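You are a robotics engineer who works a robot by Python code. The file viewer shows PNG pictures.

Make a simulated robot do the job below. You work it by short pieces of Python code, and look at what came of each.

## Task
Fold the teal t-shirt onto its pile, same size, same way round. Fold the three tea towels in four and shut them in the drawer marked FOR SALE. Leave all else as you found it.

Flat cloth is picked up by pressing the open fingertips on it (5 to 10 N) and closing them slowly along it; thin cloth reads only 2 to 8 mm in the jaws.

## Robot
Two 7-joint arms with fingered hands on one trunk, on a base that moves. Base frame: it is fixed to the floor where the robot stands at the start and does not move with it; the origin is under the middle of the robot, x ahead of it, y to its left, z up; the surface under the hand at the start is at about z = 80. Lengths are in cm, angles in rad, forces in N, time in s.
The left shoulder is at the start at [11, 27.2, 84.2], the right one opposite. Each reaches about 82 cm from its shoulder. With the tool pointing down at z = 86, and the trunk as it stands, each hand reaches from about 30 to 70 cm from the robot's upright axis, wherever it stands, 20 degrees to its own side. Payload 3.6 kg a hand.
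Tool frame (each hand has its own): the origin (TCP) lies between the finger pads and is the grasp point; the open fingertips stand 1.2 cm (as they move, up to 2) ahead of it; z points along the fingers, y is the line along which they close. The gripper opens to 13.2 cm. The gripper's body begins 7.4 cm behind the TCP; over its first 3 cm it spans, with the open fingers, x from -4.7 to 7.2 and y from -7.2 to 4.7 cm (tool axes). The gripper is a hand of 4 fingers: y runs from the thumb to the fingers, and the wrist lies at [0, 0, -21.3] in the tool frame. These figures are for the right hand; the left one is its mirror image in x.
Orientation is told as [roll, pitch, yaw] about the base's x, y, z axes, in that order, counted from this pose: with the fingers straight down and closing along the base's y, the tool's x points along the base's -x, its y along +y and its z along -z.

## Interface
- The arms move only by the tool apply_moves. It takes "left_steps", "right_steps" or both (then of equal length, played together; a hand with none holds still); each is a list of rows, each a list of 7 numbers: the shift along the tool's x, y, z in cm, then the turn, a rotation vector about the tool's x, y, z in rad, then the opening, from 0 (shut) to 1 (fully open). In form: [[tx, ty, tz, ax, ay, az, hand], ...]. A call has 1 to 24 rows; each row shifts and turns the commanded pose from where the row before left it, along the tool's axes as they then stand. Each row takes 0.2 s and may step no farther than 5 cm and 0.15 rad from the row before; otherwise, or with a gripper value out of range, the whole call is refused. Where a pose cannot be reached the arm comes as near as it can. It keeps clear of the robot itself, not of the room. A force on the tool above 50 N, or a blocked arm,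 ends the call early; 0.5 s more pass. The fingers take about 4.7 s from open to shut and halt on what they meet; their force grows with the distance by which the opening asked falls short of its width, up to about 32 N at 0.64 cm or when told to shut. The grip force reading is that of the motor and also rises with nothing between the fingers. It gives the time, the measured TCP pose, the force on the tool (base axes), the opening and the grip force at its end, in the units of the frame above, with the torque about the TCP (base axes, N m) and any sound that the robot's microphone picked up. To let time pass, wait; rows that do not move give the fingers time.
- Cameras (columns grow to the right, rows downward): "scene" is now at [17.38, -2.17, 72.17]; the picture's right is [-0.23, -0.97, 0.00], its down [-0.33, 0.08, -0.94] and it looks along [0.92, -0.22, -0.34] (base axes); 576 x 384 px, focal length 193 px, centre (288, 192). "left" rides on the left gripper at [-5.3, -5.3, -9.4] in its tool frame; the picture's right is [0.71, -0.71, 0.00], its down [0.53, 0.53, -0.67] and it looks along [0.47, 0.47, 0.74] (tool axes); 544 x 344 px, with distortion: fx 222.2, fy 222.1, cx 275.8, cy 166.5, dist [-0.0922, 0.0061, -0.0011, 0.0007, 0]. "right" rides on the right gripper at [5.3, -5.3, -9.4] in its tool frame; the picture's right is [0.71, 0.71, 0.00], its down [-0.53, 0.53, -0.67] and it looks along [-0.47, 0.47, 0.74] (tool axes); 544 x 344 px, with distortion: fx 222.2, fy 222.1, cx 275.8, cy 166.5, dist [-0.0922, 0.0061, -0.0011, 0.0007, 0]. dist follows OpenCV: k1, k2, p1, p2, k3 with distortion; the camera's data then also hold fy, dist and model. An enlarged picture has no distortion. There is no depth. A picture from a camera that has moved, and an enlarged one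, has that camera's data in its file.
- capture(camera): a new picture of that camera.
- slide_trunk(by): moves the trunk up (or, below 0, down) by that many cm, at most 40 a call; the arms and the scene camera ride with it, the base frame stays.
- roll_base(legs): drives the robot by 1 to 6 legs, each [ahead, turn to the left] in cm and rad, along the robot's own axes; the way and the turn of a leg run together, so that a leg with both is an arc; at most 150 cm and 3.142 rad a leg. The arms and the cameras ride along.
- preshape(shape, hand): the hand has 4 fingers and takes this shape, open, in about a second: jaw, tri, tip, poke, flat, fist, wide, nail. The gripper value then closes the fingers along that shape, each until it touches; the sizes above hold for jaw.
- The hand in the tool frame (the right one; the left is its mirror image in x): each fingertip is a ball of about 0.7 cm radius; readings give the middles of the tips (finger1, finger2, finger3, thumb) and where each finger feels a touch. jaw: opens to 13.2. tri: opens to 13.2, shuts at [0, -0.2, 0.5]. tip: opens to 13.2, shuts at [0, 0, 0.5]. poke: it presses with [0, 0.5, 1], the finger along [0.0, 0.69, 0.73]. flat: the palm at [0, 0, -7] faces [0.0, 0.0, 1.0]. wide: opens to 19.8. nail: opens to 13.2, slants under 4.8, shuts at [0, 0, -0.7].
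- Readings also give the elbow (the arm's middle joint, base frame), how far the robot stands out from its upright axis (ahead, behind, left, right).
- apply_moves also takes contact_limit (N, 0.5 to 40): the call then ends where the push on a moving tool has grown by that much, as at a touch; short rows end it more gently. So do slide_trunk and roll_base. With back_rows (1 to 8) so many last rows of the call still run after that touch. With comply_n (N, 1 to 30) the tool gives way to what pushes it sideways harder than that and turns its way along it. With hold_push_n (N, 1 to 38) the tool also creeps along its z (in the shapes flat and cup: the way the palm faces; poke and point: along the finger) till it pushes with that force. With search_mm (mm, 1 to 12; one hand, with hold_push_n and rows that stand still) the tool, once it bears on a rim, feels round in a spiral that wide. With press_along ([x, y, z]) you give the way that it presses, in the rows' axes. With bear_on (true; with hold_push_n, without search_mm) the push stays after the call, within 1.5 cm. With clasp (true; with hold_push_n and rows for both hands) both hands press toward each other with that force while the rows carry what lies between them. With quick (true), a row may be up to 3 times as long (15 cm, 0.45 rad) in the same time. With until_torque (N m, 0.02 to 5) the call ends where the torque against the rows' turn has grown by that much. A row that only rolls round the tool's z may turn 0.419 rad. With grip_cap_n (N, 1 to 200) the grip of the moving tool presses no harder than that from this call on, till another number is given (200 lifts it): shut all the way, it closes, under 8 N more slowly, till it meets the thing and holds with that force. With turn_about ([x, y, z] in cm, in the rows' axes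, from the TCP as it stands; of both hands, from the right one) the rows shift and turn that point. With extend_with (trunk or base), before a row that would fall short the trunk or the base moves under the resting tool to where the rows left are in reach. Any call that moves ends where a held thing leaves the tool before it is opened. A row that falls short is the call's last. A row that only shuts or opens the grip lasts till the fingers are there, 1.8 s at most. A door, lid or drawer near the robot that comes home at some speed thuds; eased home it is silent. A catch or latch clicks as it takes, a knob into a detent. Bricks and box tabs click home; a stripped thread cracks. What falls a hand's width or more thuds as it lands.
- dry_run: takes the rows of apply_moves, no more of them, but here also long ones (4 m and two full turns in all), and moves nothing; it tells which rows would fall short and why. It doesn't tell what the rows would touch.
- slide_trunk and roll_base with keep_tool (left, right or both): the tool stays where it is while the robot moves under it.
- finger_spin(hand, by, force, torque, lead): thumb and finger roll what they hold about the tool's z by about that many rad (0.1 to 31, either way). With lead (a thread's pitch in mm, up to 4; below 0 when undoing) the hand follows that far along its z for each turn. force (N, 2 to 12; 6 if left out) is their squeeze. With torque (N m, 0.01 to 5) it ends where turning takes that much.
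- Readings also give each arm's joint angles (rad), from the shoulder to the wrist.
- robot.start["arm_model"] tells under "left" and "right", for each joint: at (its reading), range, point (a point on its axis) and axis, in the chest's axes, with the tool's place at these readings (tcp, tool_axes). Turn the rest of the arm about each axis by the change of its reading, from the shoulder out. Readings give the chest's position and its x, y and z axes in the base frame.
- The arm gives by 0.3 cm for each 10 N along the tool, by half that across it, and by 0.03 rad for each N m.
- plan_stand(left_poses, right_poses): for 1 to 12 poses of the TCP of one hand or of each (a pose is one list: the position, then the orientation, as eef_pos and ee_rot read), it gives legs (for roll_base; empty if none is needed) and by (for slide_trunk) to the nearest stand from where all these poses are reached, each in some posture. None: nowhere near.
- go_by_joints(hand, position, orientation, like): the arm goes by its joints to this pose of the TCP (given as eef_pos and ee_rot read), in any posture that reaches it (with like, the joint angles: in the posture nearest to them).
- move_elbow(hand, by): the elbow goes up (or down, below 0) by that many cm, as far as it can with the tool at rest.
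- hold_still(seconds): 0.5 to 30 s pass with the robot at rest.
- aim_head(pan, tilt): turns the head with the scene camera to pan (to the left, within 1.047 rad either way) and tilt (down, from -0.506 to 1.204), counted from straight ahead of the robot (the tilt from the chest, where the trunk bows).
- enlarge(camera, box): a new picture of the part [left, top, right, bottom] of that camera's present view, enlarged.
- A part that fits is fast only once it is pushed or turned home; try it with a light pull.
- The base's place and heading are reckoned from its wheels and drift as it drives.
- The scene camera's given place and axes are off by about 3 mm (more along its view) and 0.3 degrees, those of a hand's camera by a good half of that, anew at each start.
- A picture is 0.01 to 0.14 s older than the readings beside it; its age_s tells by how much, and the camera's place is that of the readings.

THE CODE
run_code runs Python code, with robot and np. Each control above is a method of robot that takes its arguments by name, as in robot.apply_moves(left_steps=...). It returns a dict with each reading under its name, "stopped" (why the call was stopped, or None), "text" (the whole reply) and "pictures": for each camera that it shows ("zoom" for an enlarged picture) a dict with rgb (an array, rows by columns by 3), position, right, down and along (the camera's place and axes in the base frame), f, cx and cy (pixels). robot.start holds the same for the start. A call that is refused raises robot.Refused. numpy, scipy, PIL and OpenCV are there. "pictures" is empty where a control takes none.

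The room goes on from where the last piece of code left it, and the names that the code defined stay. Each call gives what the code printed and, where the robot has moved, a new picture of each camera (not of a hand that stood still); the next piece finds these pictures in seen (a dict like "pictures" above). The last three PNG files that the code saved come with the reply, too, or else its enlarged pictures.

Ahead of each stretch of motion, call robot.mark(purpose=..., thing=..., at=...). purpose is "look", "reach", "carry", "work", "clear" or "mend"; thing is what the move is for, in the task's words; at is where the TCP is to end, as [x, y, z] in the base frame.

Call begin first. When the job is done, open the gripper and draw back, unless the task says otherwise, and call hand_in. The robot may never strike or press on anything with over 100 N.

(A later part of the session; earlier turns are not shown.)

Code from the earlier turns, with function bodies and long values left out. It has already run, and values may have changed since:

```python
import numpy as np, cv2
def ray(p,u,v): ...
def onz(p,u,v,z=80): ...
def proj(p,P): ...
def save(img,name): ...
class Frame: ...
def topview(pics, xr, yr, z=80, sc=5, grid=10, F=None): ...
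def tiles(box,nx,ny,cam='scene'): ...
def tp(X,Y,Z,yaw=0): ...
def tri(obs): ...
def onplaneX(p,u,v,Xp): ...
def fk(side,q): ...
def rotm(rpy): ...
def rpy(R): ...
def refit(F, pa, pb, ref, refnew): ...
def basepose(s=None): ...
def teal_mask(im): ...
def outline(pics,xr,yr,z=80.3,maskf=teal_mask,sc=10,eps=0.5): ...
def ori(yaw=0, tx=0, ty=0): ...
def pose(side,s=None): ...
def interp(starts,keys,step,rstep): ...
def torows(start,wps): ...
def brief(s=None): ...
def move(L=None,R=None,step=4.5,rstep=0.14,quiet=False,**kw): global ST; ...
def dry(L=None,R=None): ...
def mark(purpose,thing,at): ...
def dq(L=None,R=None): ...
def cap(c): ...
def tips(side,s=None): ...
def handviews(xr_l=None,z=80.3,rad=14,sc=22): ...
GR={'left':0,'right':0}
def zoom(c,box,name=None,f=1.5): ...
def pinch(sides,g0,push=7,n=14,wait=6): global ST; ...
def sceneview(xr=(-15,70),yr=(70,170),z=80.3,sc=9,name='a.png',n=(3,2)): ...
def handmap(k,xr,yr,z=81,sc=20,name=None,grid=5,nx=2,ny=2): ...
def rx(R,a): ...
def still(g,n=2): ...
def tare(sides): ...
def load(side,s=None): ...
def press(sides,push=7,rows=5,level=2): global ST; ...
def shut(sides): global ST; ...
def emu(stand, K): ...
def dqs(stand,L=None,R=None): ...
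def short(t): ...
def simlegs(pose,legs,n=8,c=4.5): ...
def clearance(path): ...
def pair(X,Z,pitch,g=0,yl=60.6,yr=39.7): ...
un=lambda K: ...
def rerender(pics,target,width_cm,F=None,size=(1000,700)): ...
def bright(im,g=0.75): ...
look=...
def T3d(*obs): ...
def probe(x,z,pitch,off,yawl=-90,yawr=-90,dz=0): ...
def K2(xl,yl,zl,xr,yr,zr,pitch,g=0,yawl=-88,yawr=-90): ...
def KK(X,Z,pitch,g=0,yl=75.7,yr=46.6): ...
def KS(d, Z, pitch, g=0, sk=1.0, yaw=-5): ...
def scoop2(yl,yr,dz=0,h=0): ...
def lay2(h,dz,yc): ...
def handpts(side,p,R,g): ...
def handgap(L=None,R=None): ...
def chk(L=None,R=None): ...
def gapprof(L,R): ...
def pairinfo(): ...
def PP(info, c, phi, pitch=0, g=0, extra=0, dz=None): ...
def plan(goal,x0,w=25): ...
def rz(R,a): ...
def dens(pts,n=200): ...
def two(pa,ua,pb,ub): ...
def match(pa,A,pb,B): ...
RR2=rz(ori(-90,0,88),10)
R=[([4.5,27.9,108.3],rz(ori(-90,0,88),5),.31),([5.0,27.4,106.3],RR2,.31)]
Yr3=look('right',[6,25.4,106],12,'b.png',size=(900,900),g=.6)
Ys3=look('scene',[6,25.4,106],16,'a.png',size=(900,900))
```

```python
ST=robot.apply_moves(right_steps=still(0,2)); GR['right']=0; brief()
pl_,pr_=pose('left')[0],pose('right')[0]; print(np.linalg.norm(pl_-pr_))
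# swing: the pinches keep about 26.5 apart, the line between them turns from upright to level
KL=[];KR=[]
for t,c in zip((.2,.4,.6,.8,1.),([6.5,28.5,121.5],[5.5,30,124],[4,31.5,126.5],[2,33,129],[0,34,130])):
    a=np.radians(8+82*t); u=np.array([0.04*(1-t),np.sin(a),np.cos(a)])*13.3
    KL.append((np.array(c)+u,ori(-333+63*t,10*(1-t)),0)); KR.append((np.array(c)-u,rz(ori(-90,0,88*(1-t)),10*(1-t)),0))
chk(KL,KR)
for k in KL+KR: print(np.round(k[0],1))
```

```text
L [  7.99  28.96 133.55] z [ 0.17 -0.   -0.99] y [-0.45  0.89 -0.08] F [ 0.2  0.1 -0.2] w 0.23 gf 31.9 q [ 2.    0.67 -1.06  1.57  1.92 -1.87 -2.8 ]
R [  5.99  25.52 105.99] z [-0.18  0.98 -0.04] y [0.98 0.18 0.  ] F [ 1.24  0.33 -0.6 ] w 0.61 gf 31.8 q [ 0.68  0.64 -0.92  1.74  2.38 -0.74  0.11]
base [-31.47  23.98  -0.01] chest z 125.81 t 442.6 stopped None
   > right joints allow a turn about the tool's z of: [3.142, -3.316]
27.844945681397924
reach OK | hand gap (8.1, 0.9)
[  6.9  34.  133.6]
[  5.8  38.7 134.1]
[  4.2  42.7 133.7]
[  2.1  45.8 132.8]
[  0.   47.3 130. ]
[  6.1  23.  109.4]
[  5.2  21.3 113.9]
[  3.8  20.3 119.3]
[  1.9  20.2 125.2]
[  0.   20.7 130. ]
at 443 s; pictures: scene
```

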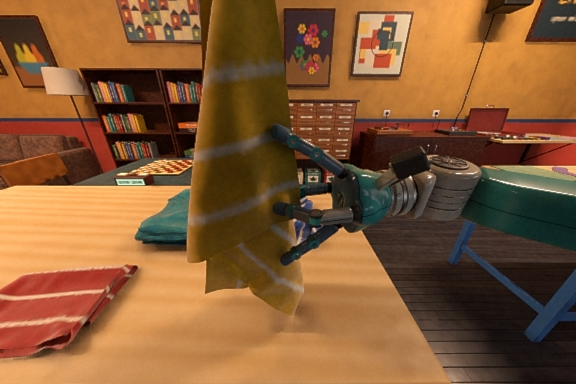

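```python
print(ST['right_fingertips'])
for K in (KL,KR):
    for k,x in zip(K,(6.5,5.8,5,4.4,4)): k[0][0]=x
if chk(KL,KR):
    mark('work','yellow tea towel',[4,20.7,130])
    move(KL,KR,step=3.5,rstep=.12)
    ST=robot.aim_head(pan=0.2,tilt=0.2)
    Ys3=look('scene',[4,34,110],64,'a.png',size=(900,1000))
    Yr3=look('right',[4,23,129],16,'b.png',g=.6)
    Yl3=look('left',[4,45,129],16,'c.png')
```

```text
[[8.52, 0.01, -0.02], [0.02, 0.46, 0.19], [-8.53, -0.01, 0.03], [-0.01, -0.33, 0.21]]
reach OK | hand gap (8.1, 0.9)
L [  4.01  47.39 129.96] z [ 0.01  0.   -1.  ] y [-1.  0. -0.] F [ 0.12 -0.34  0.2 ] w 0.23 gf 32.1 q [ 1.95  1.27 -1.24  1.94  2.18 -1.79 -1.96]
R [  3.97  20.71 129.97] z [-0. -0. -1.] y [ 1. -0. -0.] F [ 0.56  0.09 -0.3 ] w 0.61 gf 31.9 q [ 2.2   0.7  -1.42  1.62  2.26 -1.6   1.39]
base [-31.47  23.98  -0.01] chest z 125.76 t 447.7 stopped None
   > left joints allow a turn about the tool's z of: [1.047, -5.411]
   > right joints allow a turn about the tool's z of: [2.094, -4.538]
at 450 s; pictures: scene, right, left, a.png, b.png, c.png
```

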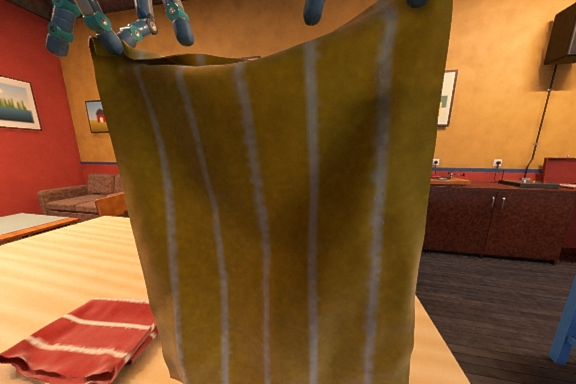

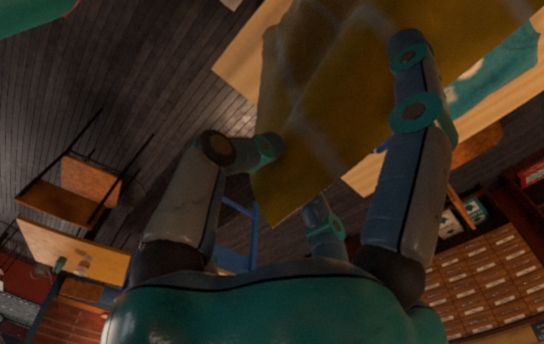

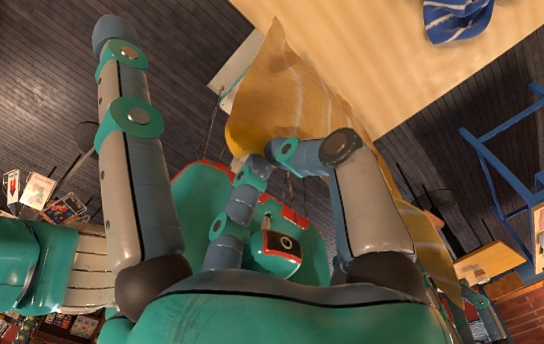

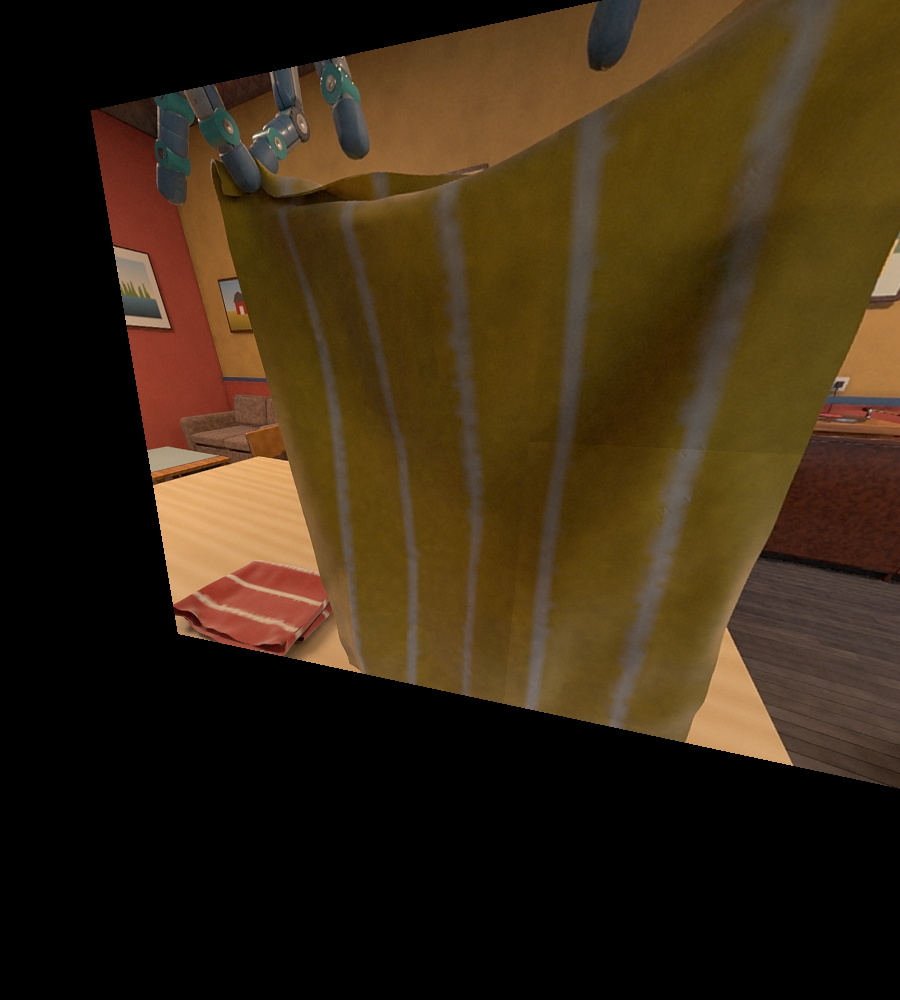

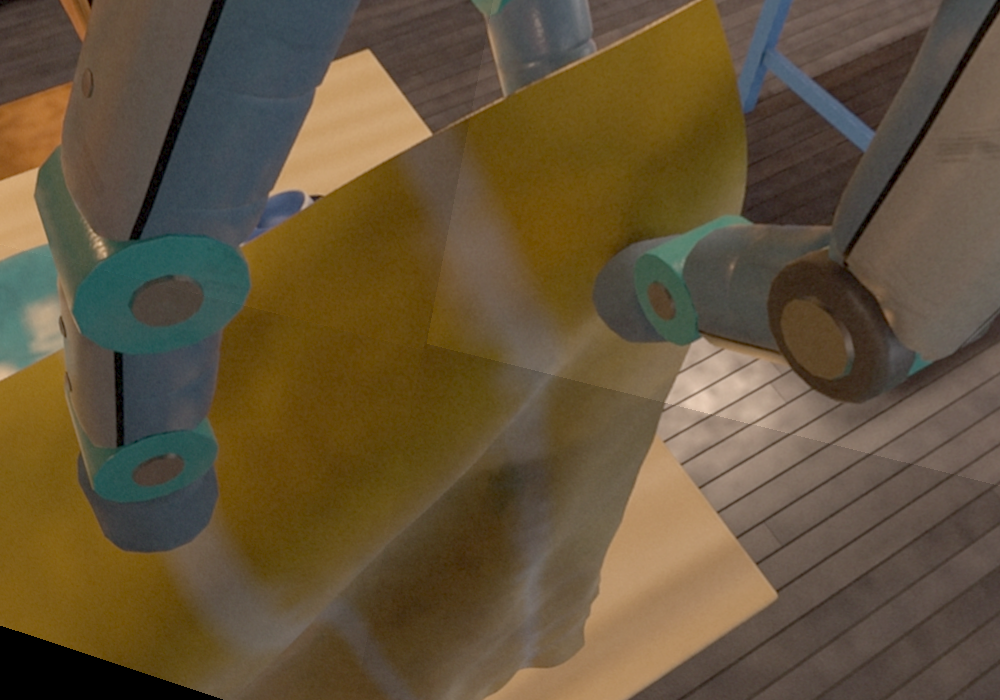

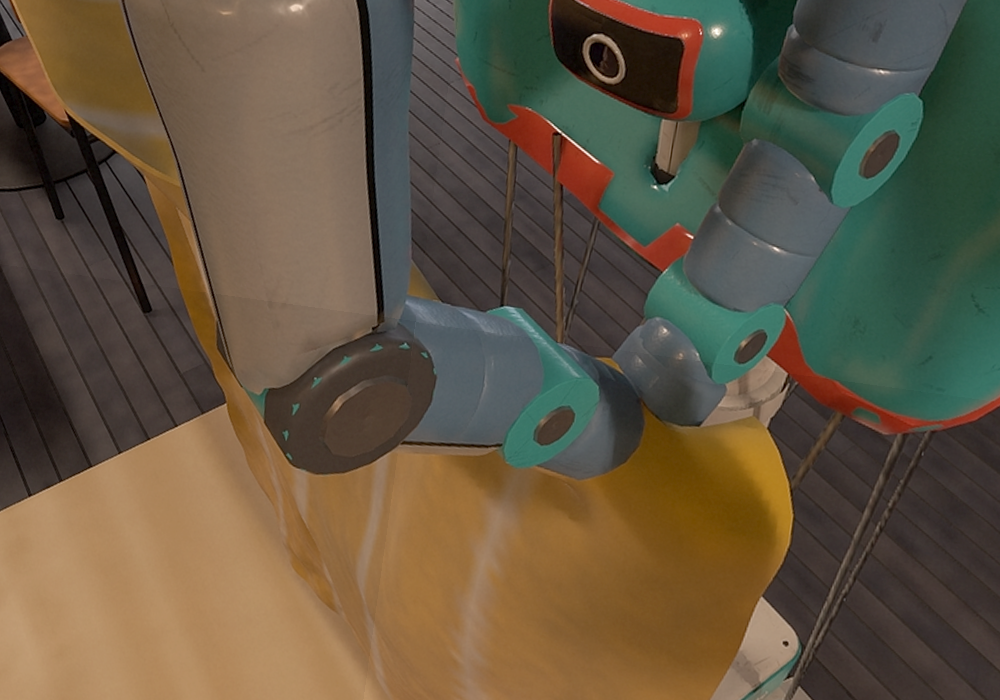

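```python
def KY(x,z,pitch,g=0,c=34.5,h=13.6,dxr=0,dzr=0): return ([x,c+h,z],ori(-270,pitch),g),([x+dxr,c-h,z+dzr],ori(-90,pitch),g)
K=[KY(0,128.5,0),KY(-2.8,123,0,dzr=-.7),KY(-3,111,0,dzr=-1),KY(1,108.5,3,dzr=-1),KY(9,108.5,10,dzr=-1),KY(17.5,107.5,20,dzr=-1),KY(25,104.8,30,dzr=-1)]
if chk(*un(K)):
    mark('work','yellow tea towel',[25,34.5,104.5])
    ST=robot.aim_head(pan=0.2,tilt=0.6)
    move(*un(K[:3]),step=3.5,quiet=True)
    move(*un(K[3:]),step=2.4)
    v=look('scene',[10,35,88],62,'a.png',size=(1000,800))
    sceneview((-10,35),(10,62),z=80.3,sc=17,name='b.png')
```

```text
reach OK | hand gap (8.5, 0.0)
L [ 25.    48.1  104.92] z [ 0.5   0.   -0.86] y [-0.86  0.   -0.5 ] F [-0.08 -0.44 -0.2 ] w 0.23 gf 32.3 q [ 1.45  1.05 -1.5   1.82  1.11 -1.1  -1.91]
R [ 24.97  20.82 103.92] z [ 0.5  -0.   -0.86] y [0.86 0.   0.5 ] F [ 0.83  0.63 -0.5 ] w 0.61 gf 32.3 q [ 1.87  0.42 -1.91  1.48  1.37 -0.94  1.57]
base [-31.47  23.97  -0.01] chest z 125.64 t 457.3 stopped None
   > left joints allow a turn about the tool's z of: [1.222, -6.283]
   > right joints allow a turn about the tool's z of: [2.443, -4.538]
at 459 s; pictures: scene, right, left, a.png, b.png
```

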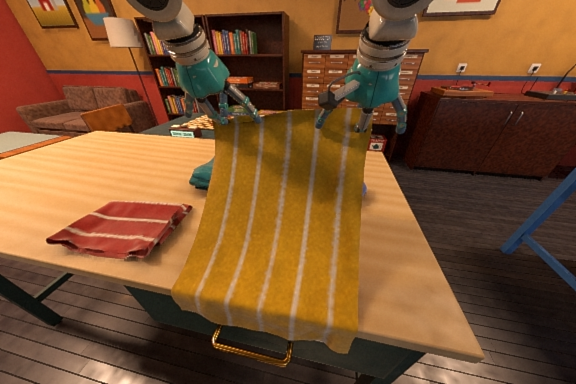

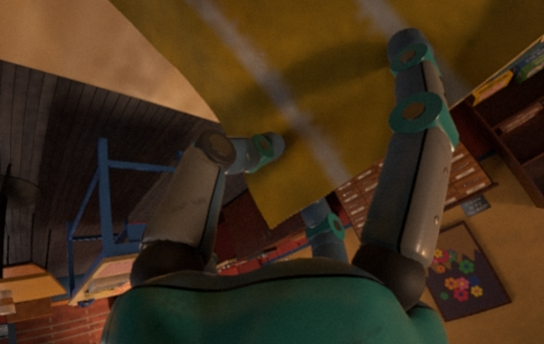

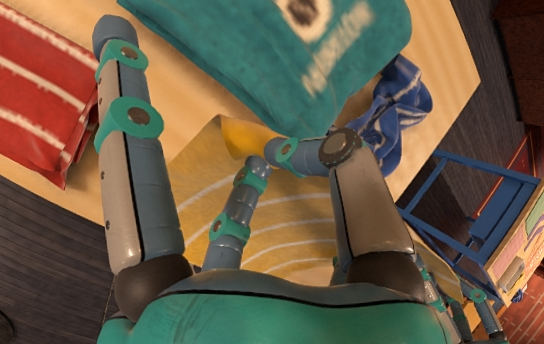

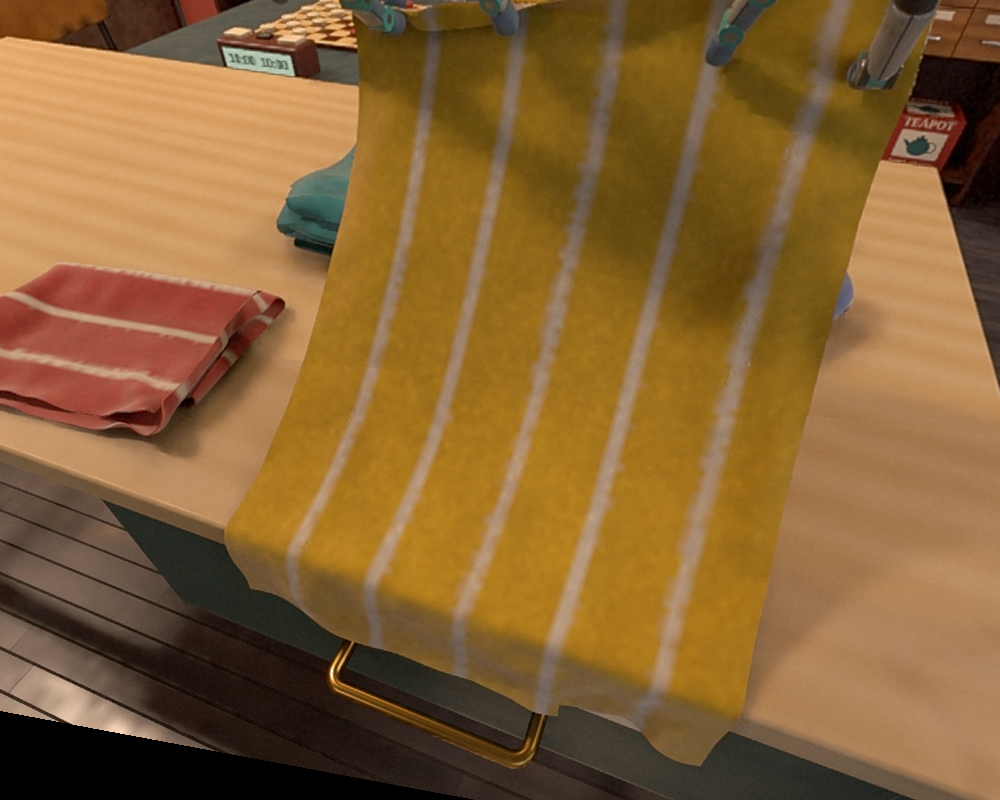

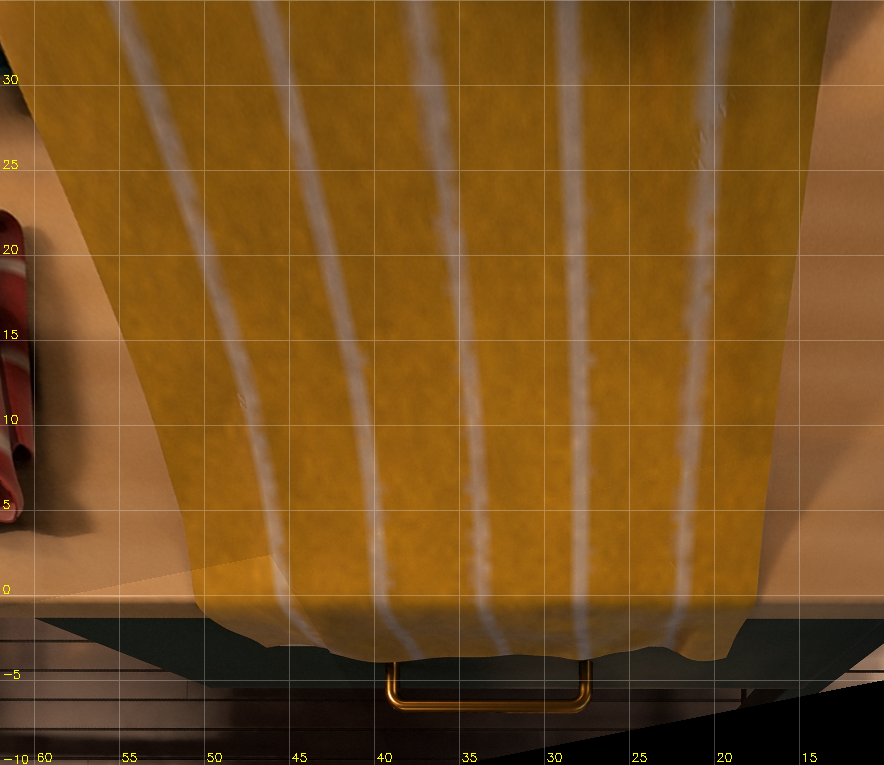

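```python
for uv in [(250,587),(380,650),(465,680),(552,714),(700,765)]: print(uv,[np.round(onplaneX(v,*uv,X),1) for X in (-.5,-1.5)])
pl=cap('left')
b=look('left',[8,50,88],50,'b.png')
```

```text
(250, 587) [array([-0.5, 51.3, 72. ]), array([-1.5, 49.6, 75. ])]
(380, 650) [array([-0.5, 40.7, 69.4]), array([-1.5, 39.6, 72.6])]
(465, 680) [array([-0.5, 33.8, 70. ]), array([-1.5, 33.2, 73.1])]
(552, 714) [array([-0.5, 27.3, 70. ]), array([-1.5, 27.2, 73.1])]
(700, 765) [array([-0.5, 17.6, 71.1]), array([-1.5, 18.1, 74.1])]
at 459 s; pictures: b.png
```

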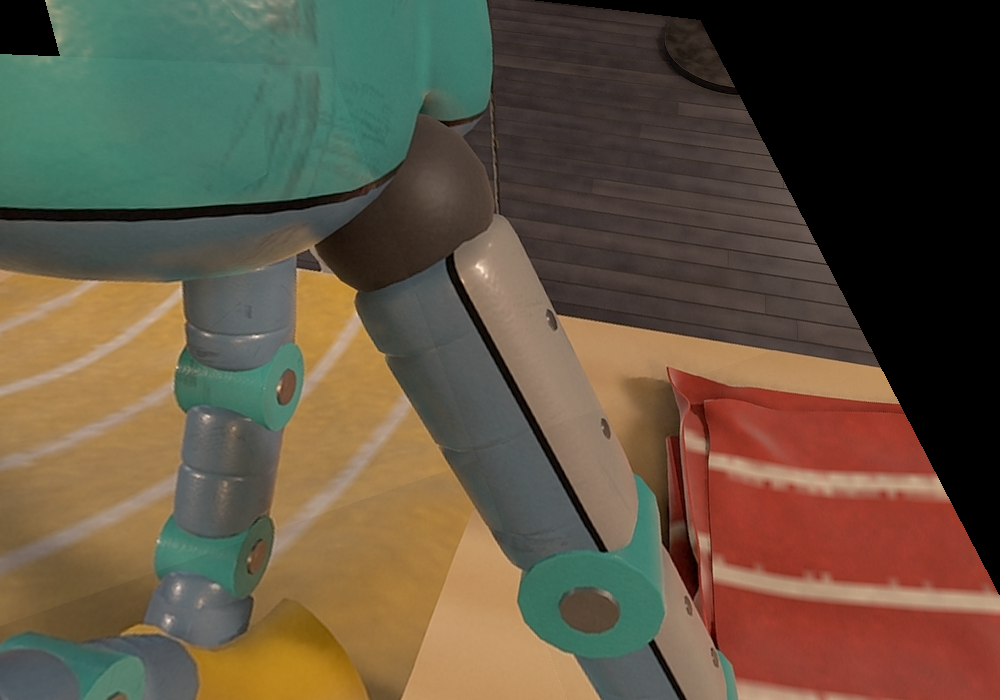

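```python
K=[KY(28.7,106.6,32,dzr=-.7)]
move(*un(K),step=1.5)
v=look('scene',[8,35,84],56,'a.png',size=(1000,800))
sceneview((-10,35),(10,62),z=80.3,sc=17,name='b.png')
```

```text
L [ 28.77  48.13 106.53] z [ 0.53 -0.   -0.85] y [-0.85 -0.   -0.53] F [ 0.6  -0.19  0.  ] w 0.23 gf 31.9 q [ 1.49  1.   -1.5   1.67  1.16 -1.06 -2.  ]
R [ 28.76  20.97 105.99] z [ 0.53 -0.01 -0.85] y [ 0.85 -0.    0.53] F [ 1.02  0.37 -0.7 ] w 0.61 gf 31.6 q [ 1.86  0.39 -1.88  1.32  1.42 -0.94  1.44]
base [-31.47  23.97  -0.01] chest z 125.69 t 460.5 stopped None
   > left joints allow a turn about the tool's z of: [1.047, -6.283]
   > right joints allow a turn about the tool's z of: [1.571, -4.363]
at 462 s; pictures: scene, right, left, a.png, b.png
```

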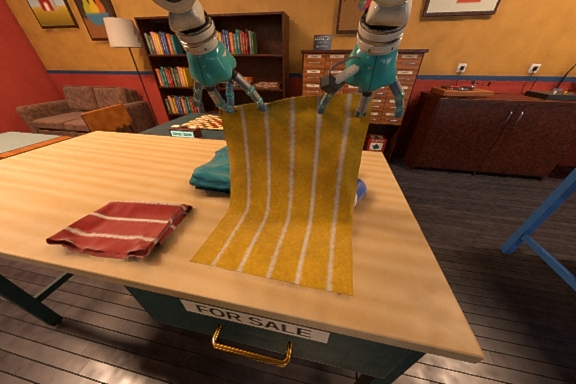

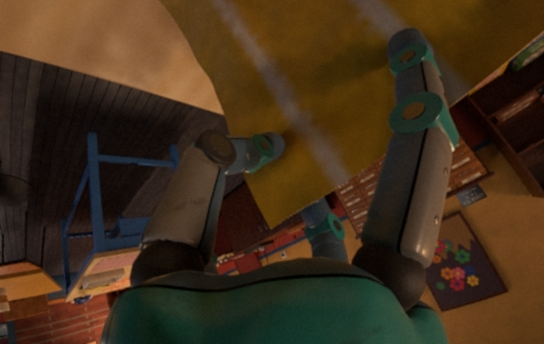

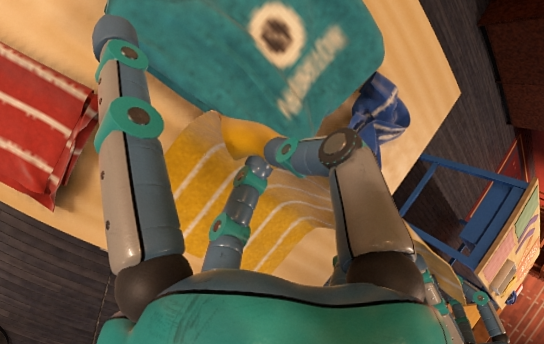

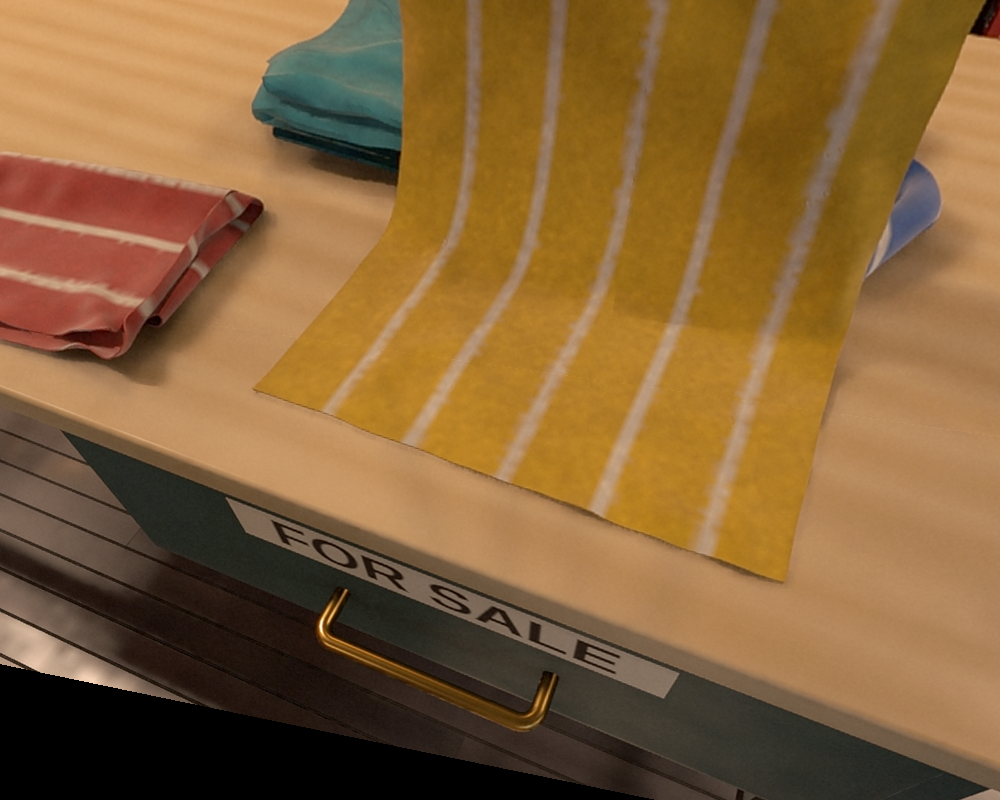

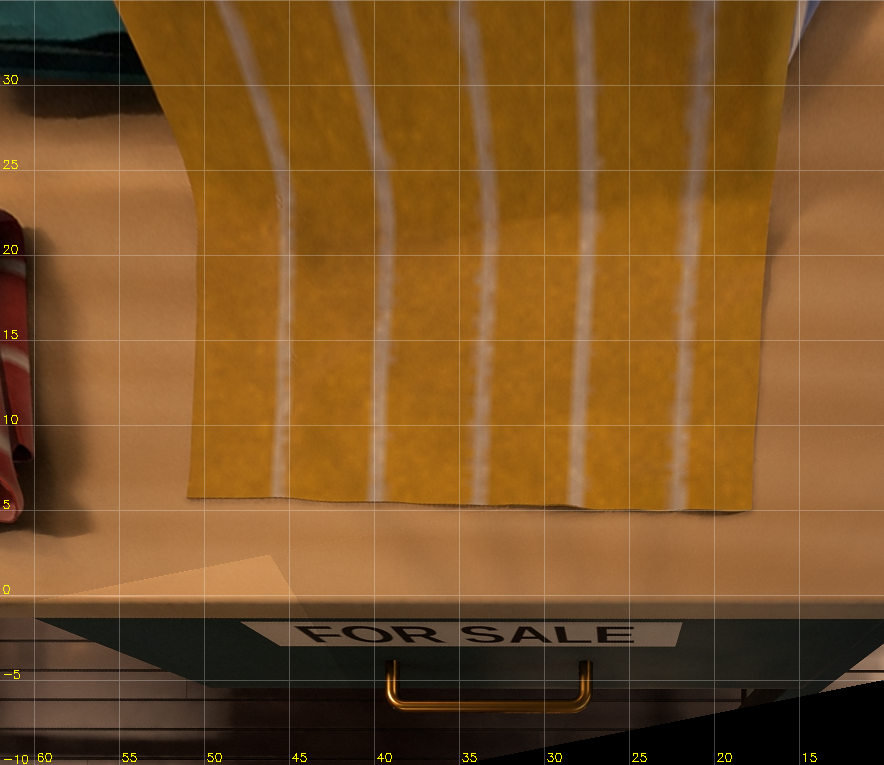

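```python
def KZ(x,z,pl,pr,dxr=0,dzr=0,g=0,yl=48.15,yr=20.8): return ([x,yl,z],ori(-270,pl),g),([x+dxr,yr,z+dzr],ori(-90,pr),g)
K=[KZ(25.5,103.3,35,35,0,-.7),KZ(21,100,40,39,0,-.7),KZ(16,95.8,46,43,.2,-.5),KZ(12,90.8,52,46,.3,-.3),KZ(9.6,86.5,57,49,.3,.2),KZ(8.7,83.5,60,50,.4,.8)]
if chk(*un(K)):
    mark('work','yellow tea towel',[8.7,48,83.5])
    move(*un(K),step=2.8)
    v=look('scene',[14,35,82],52,'a.png',size=(1000,800))
    a=look('right',[8,21,82],18,'b.png',g=.6); b=look('left',[8,48,82],18,'c.png')
```

```text
reach OK | hand gap (8.8, 0.0)
L [ 8.73 48.16 83.63] z [ 0.86 -0.   -0.51] y [-0.51  0.01 -0.86] F [ 0.08 -0.06 -0.1 ] w 0.23 gf 32.7 q [ 0.73  0.88 -1.77  2.03 -0.47 -1.38 -1.1 ]
R [ 9.11 20.78 84.39] z [ 0.76  0.01 -0.65] y [ 0.65 -0.    0.76] F [ 1.    0.51 -0.4 ] w 0.61 gf 32.2 q [ 1.4   0.11 -2.13  1.75  0.39 -1.46  2.48]
base [-31.47  23.97  -0.01] chest z 125.72 t 466.1 stopped None
   > left joints allow a turn about the tool's z of: [2.618, -5.934]
   > right joints allow a turn about the tool's z of: [2.094, -0.873]
at 466 s; pictures: scene, right, left, a.png, b.png, c.png
```

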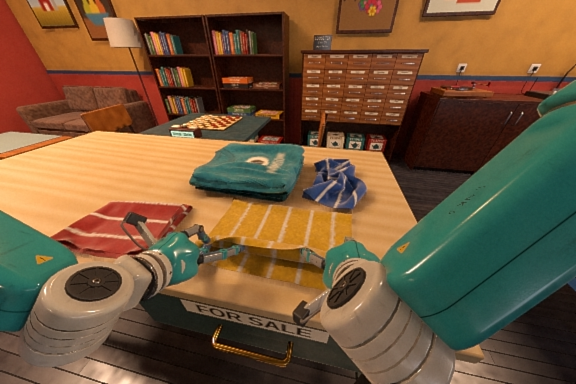

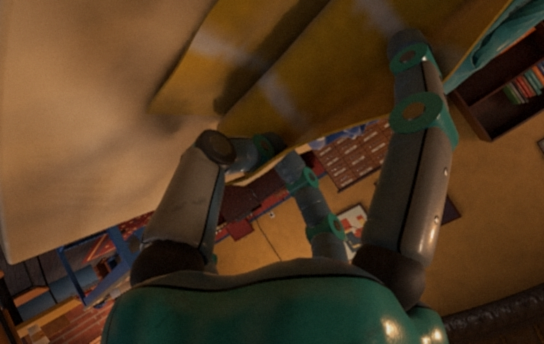

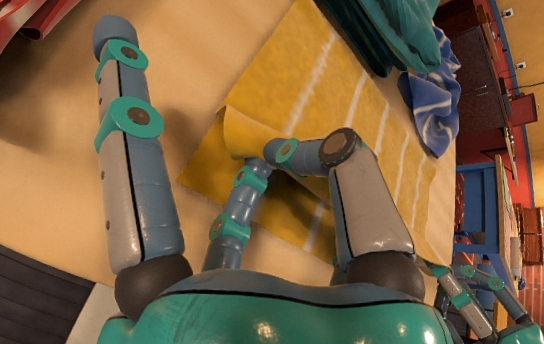

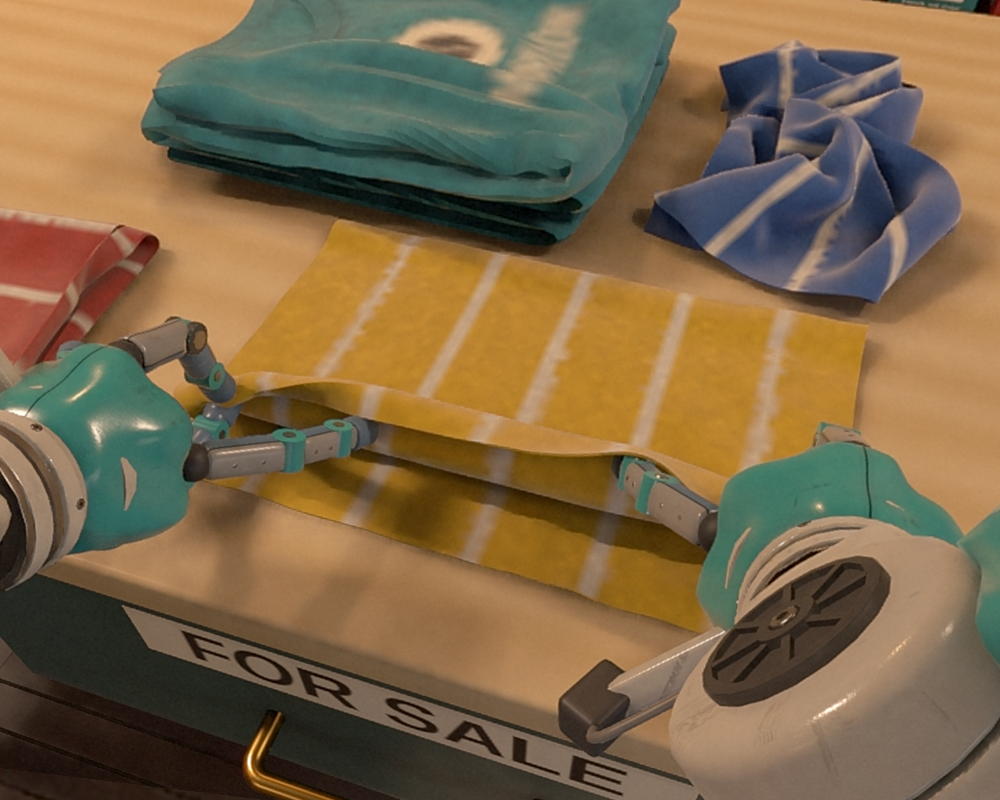

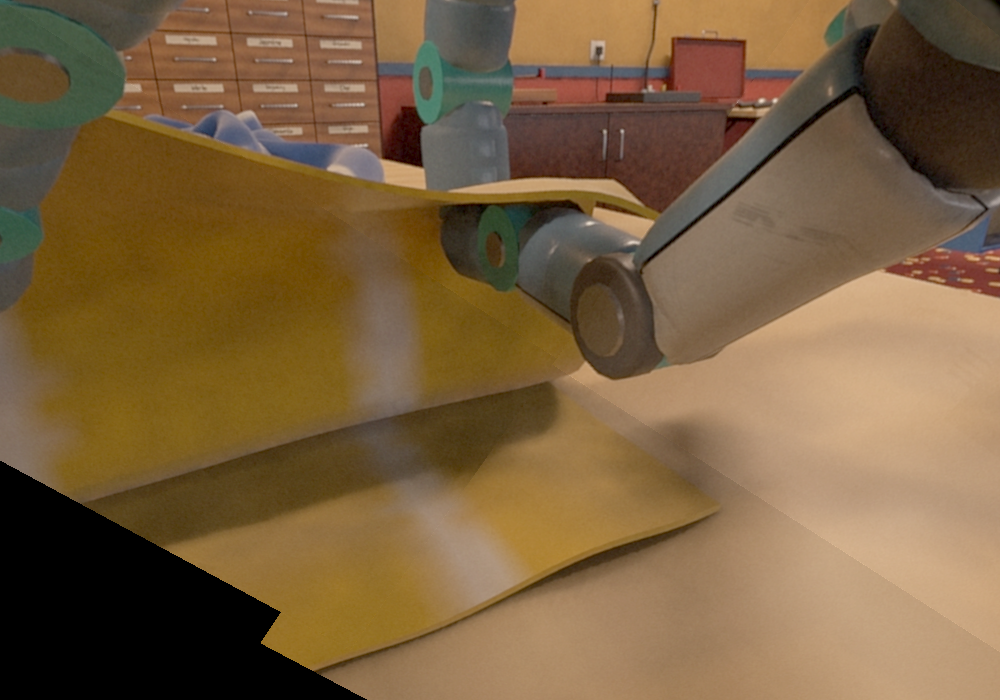

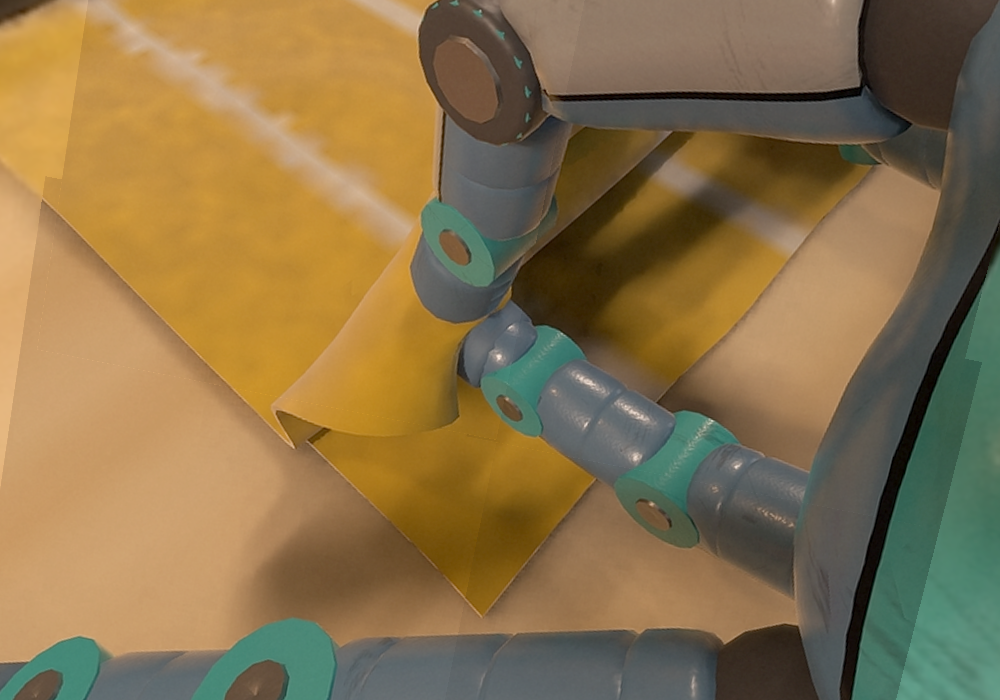

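```python
K0=KZ(8.2,83.5,60,50,.9,.8,g=.2)
K=[KZ(4,83.6,60,50,.5,.8,g=.2),KZ(-1,84.5,58,48,0,.8,g=.2),KZ(-2,90,42,36,0,.5,g=.25,yl=48,yr=17)]
if chk(*un([K0]+K)):
    mark('clear','yellow tea towel',[-2,48,90])
    move(*un([K0,K0]),quiet=True)
    move(*un(K),step=2.5)
    v=look('scene',[14,35,82],52,'a.png',size=(1000,800))
    sceneview((-5,35),(10,62),z=80.8,sc=17,name='b.png')
```

```text
reach OK | hand gap (6.4, 0.57)
L [-2.01 48.03 90.02] z [ 0.67  0.   -0.74] y [-0.74  0.   -0.67] F [0.2 0.1 0. ] w 3.15 gf 0.0 q [-0.19  0.71 -0.75  2.51 -0.24 -1.41 -2.19]
R [-2.   16.99 90.48] z [ 0.59  0.   -0.81] y [0.81 0.01 0.59] F [0.56 0.09 0.  ] w 3.15 gf 0.0 q [ 1.45  0.25 -1.99  2.25  0.58 -1.64  2.52]
base [-31.47  23.98  -0.01] chest z 125.7 t 471.2 stopped None
   > left joints allow a turn about the tool's z of: [0.873, -2.094]
   > right joints allow a turn about the tool's z of: [2.443, -1.222]
at 471 s; pictures: scene, right, left, a.png, b.png
```

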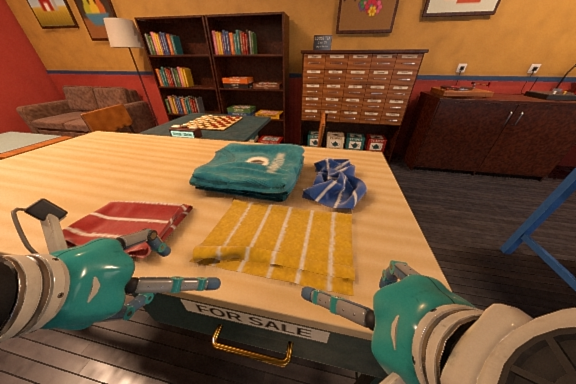

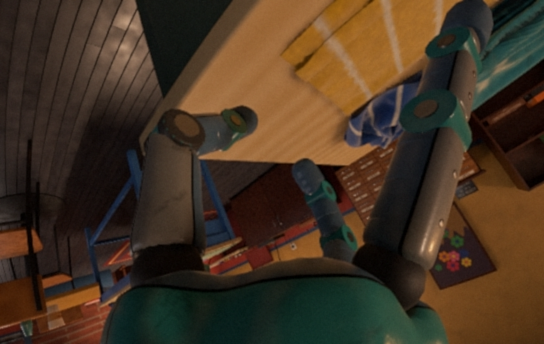

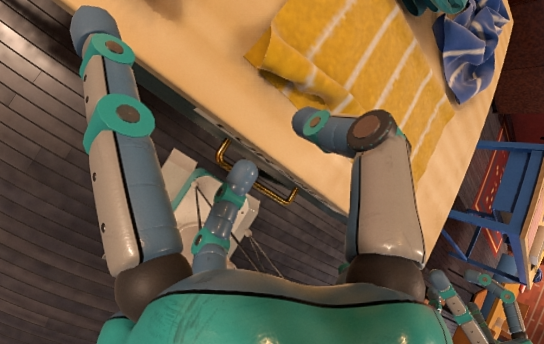

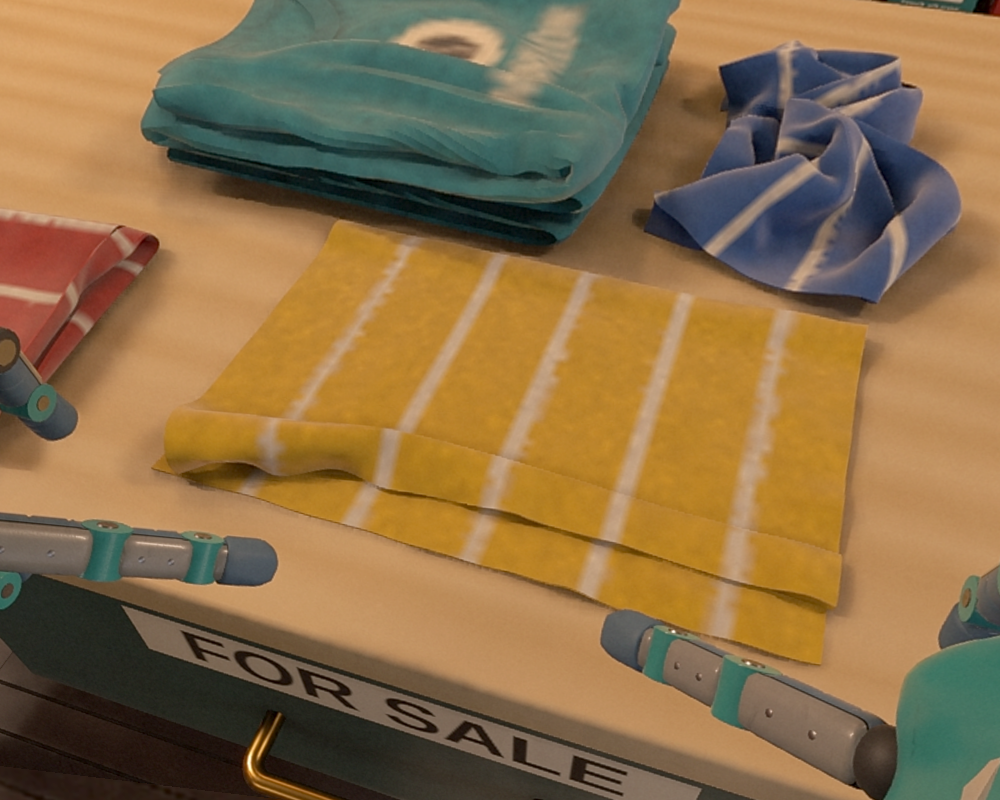

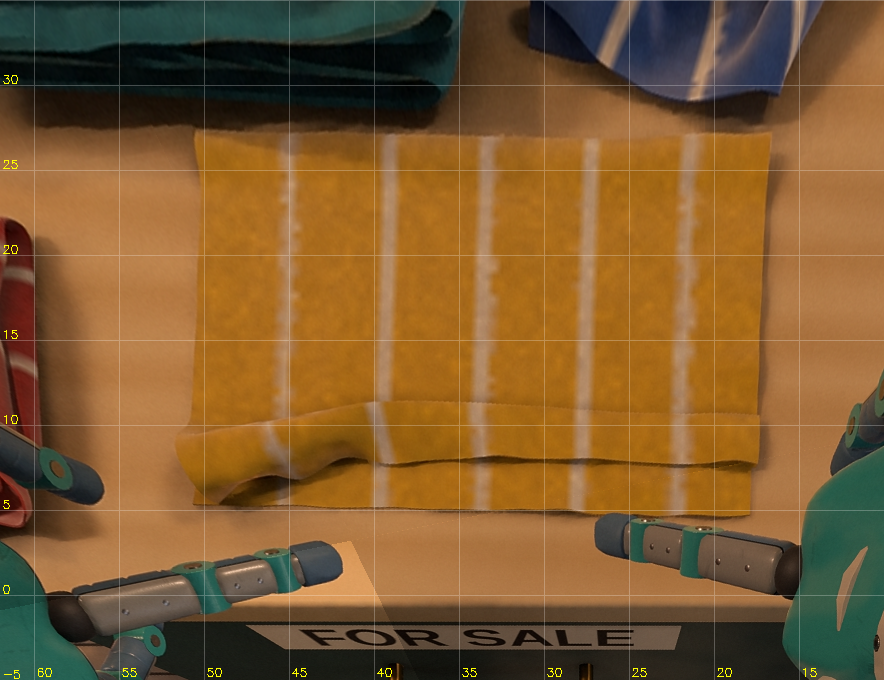

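```python
a=look('right',[9,20,82],14,'b.png',g=.6); b=look('left',[9,46,82],18,'c.png'); c=look('scene',[9,22,82],16,'a.png')
```

```text
at 471 s; pictures: b.png, c.png, a.png
```

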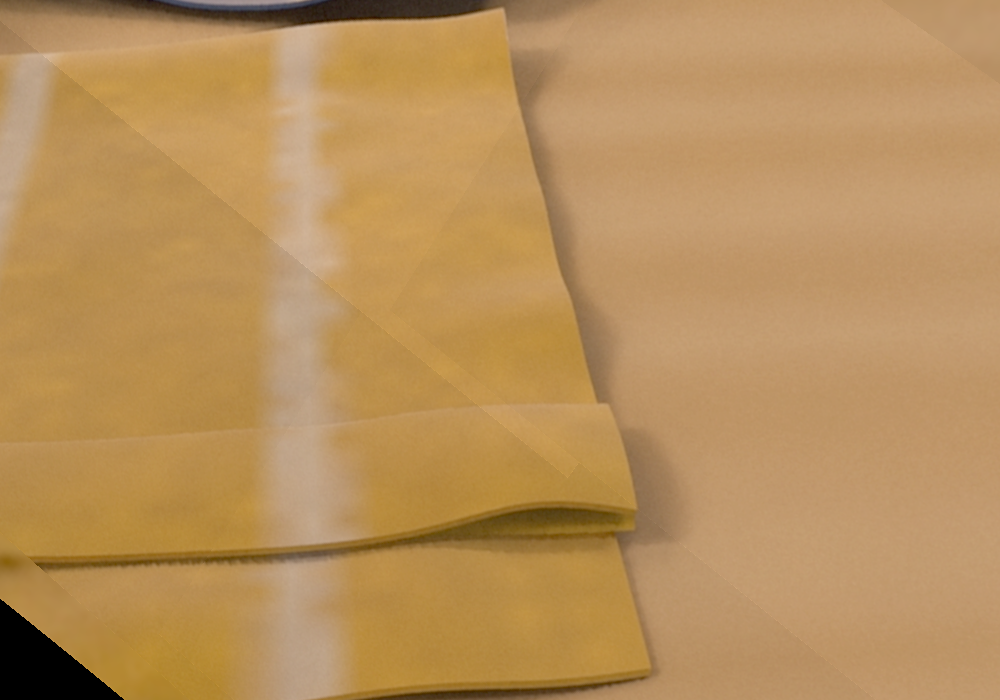

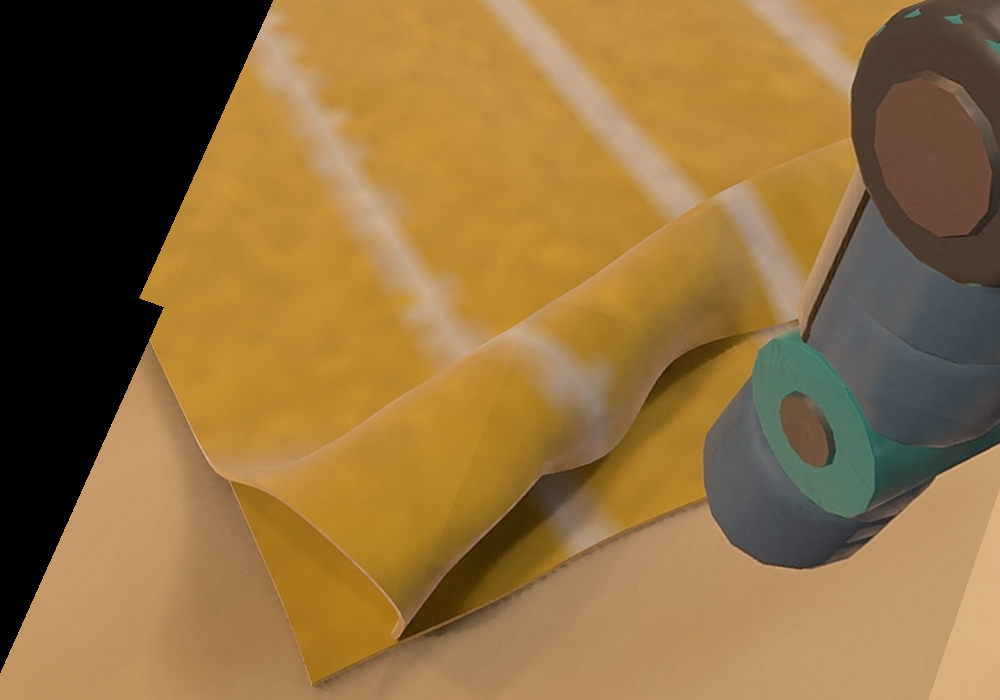

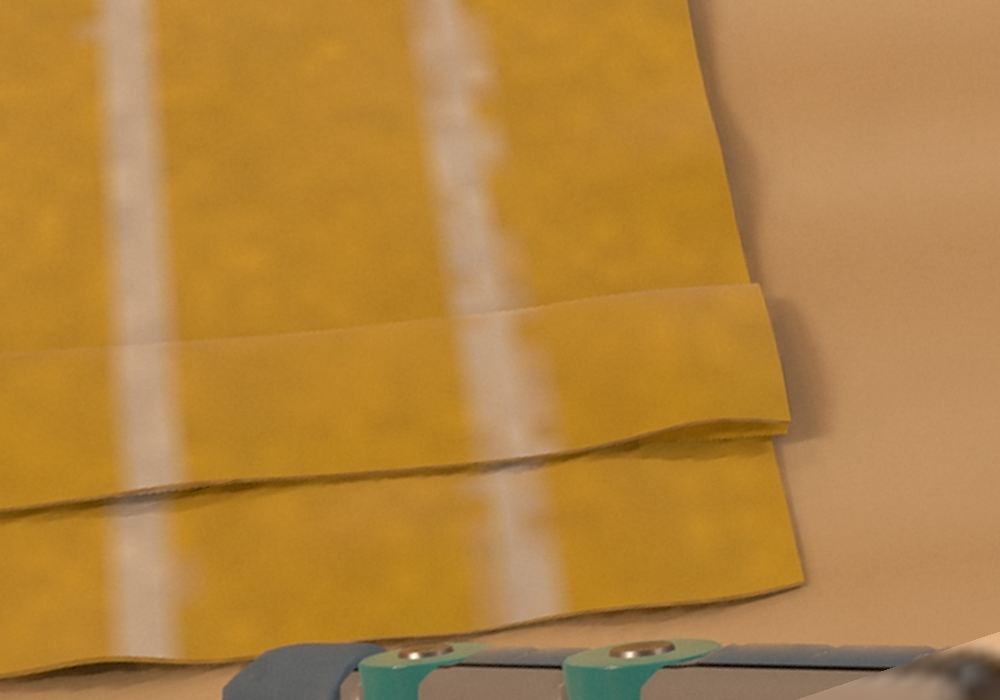

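```python
for q in [((758,285),(608,405)),((790,420),(636,512)),((787,436),(634,530)),((805,582),(651,673)),((490,314),(300,427)),((505,462),(312,548))]:
    T3d((c,*q[0]),(a,*q[1]))
c2=look('scene',[9,46,82],18,'a.png')
```

```text
[11.54 17.49 79.37] [0.48 0.48]
[ 8.65 17.56 79.36] [0.47 0.47]
[ 8.46 17.63 79.18] [0.46 0.46]
[ 5.86 17.85 78.73] [0.44 0.44]
[11.31 22.35 79.59] [0.59 0.59]
[ 8.48 22.39 79.32] [0.42 0.42]
at 471 s; pictures: a.png
```

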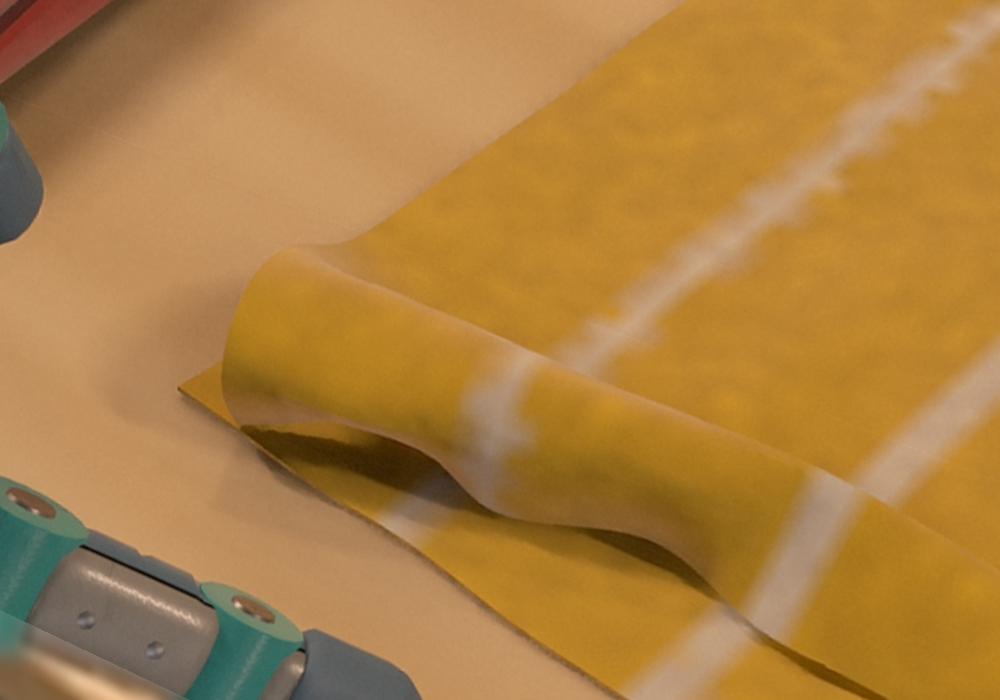

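```python
def gap2(A,B):
    a=handpts('left',*A); b=handpts('right',*B)
    return round(float((np.linalg.norm(a[0][:,None]-b[0][None],axis=2)-a[1][:,None]-b[1][None]).min()),1)
for yaw in (-172,-168,-164,-160):
    for g in (.33,0):
        print(yaw,g,gap2((np.array([25,18.3,81.5]),ori(yaw),g),(np.array([8.7,19.6,81.5]),ori(yaw),g)),end=' | ')
    print()
S=(-31.47,23.98,-0.6,-11)
for yaw in (-170,-166):
    L=[([8,40,96],ori(-230,20),.33),([20,26,94],ori(-190,5),.33),([25,18.3,88],ori(yaw),.33),([25,18.3,81.5],ori(yaw),.33)]
    R=[([0,14,94],ori(-115,20),.33),([4,14,92],ori(-150,5),.33),([8.7,19.6,88],ori(yaw),.33),([8.7,19.6,81.5],ori(yaw),.33)]
    print(yaw,short(dqs(S,L,R)),'| now',short(dq(L,R)),handgap(L,R))
```

```text
-172 0.33 0.6 | -172 0 0.6 | 
-168 0.33 1.2 | -168 0 1.2 | 
-164 0.33 1.7 | -164 0 1.7 | 
-160 0.33 1.7 | -160 0 1.7 | 
-170 l:1, 2, 3, 4:joint 4, 7 at its end:18.9 | now l:3, 4:the arm would meet the robot:5.5 (-0.9, 0.75)
-166 l:1, 2, 3, 4:joint 4, 7 at its end:18.9 | now l:3, 4:the arm would meet the robot:5.5 (-1.5, 0.75)
at 471 s; pictures: scene
```

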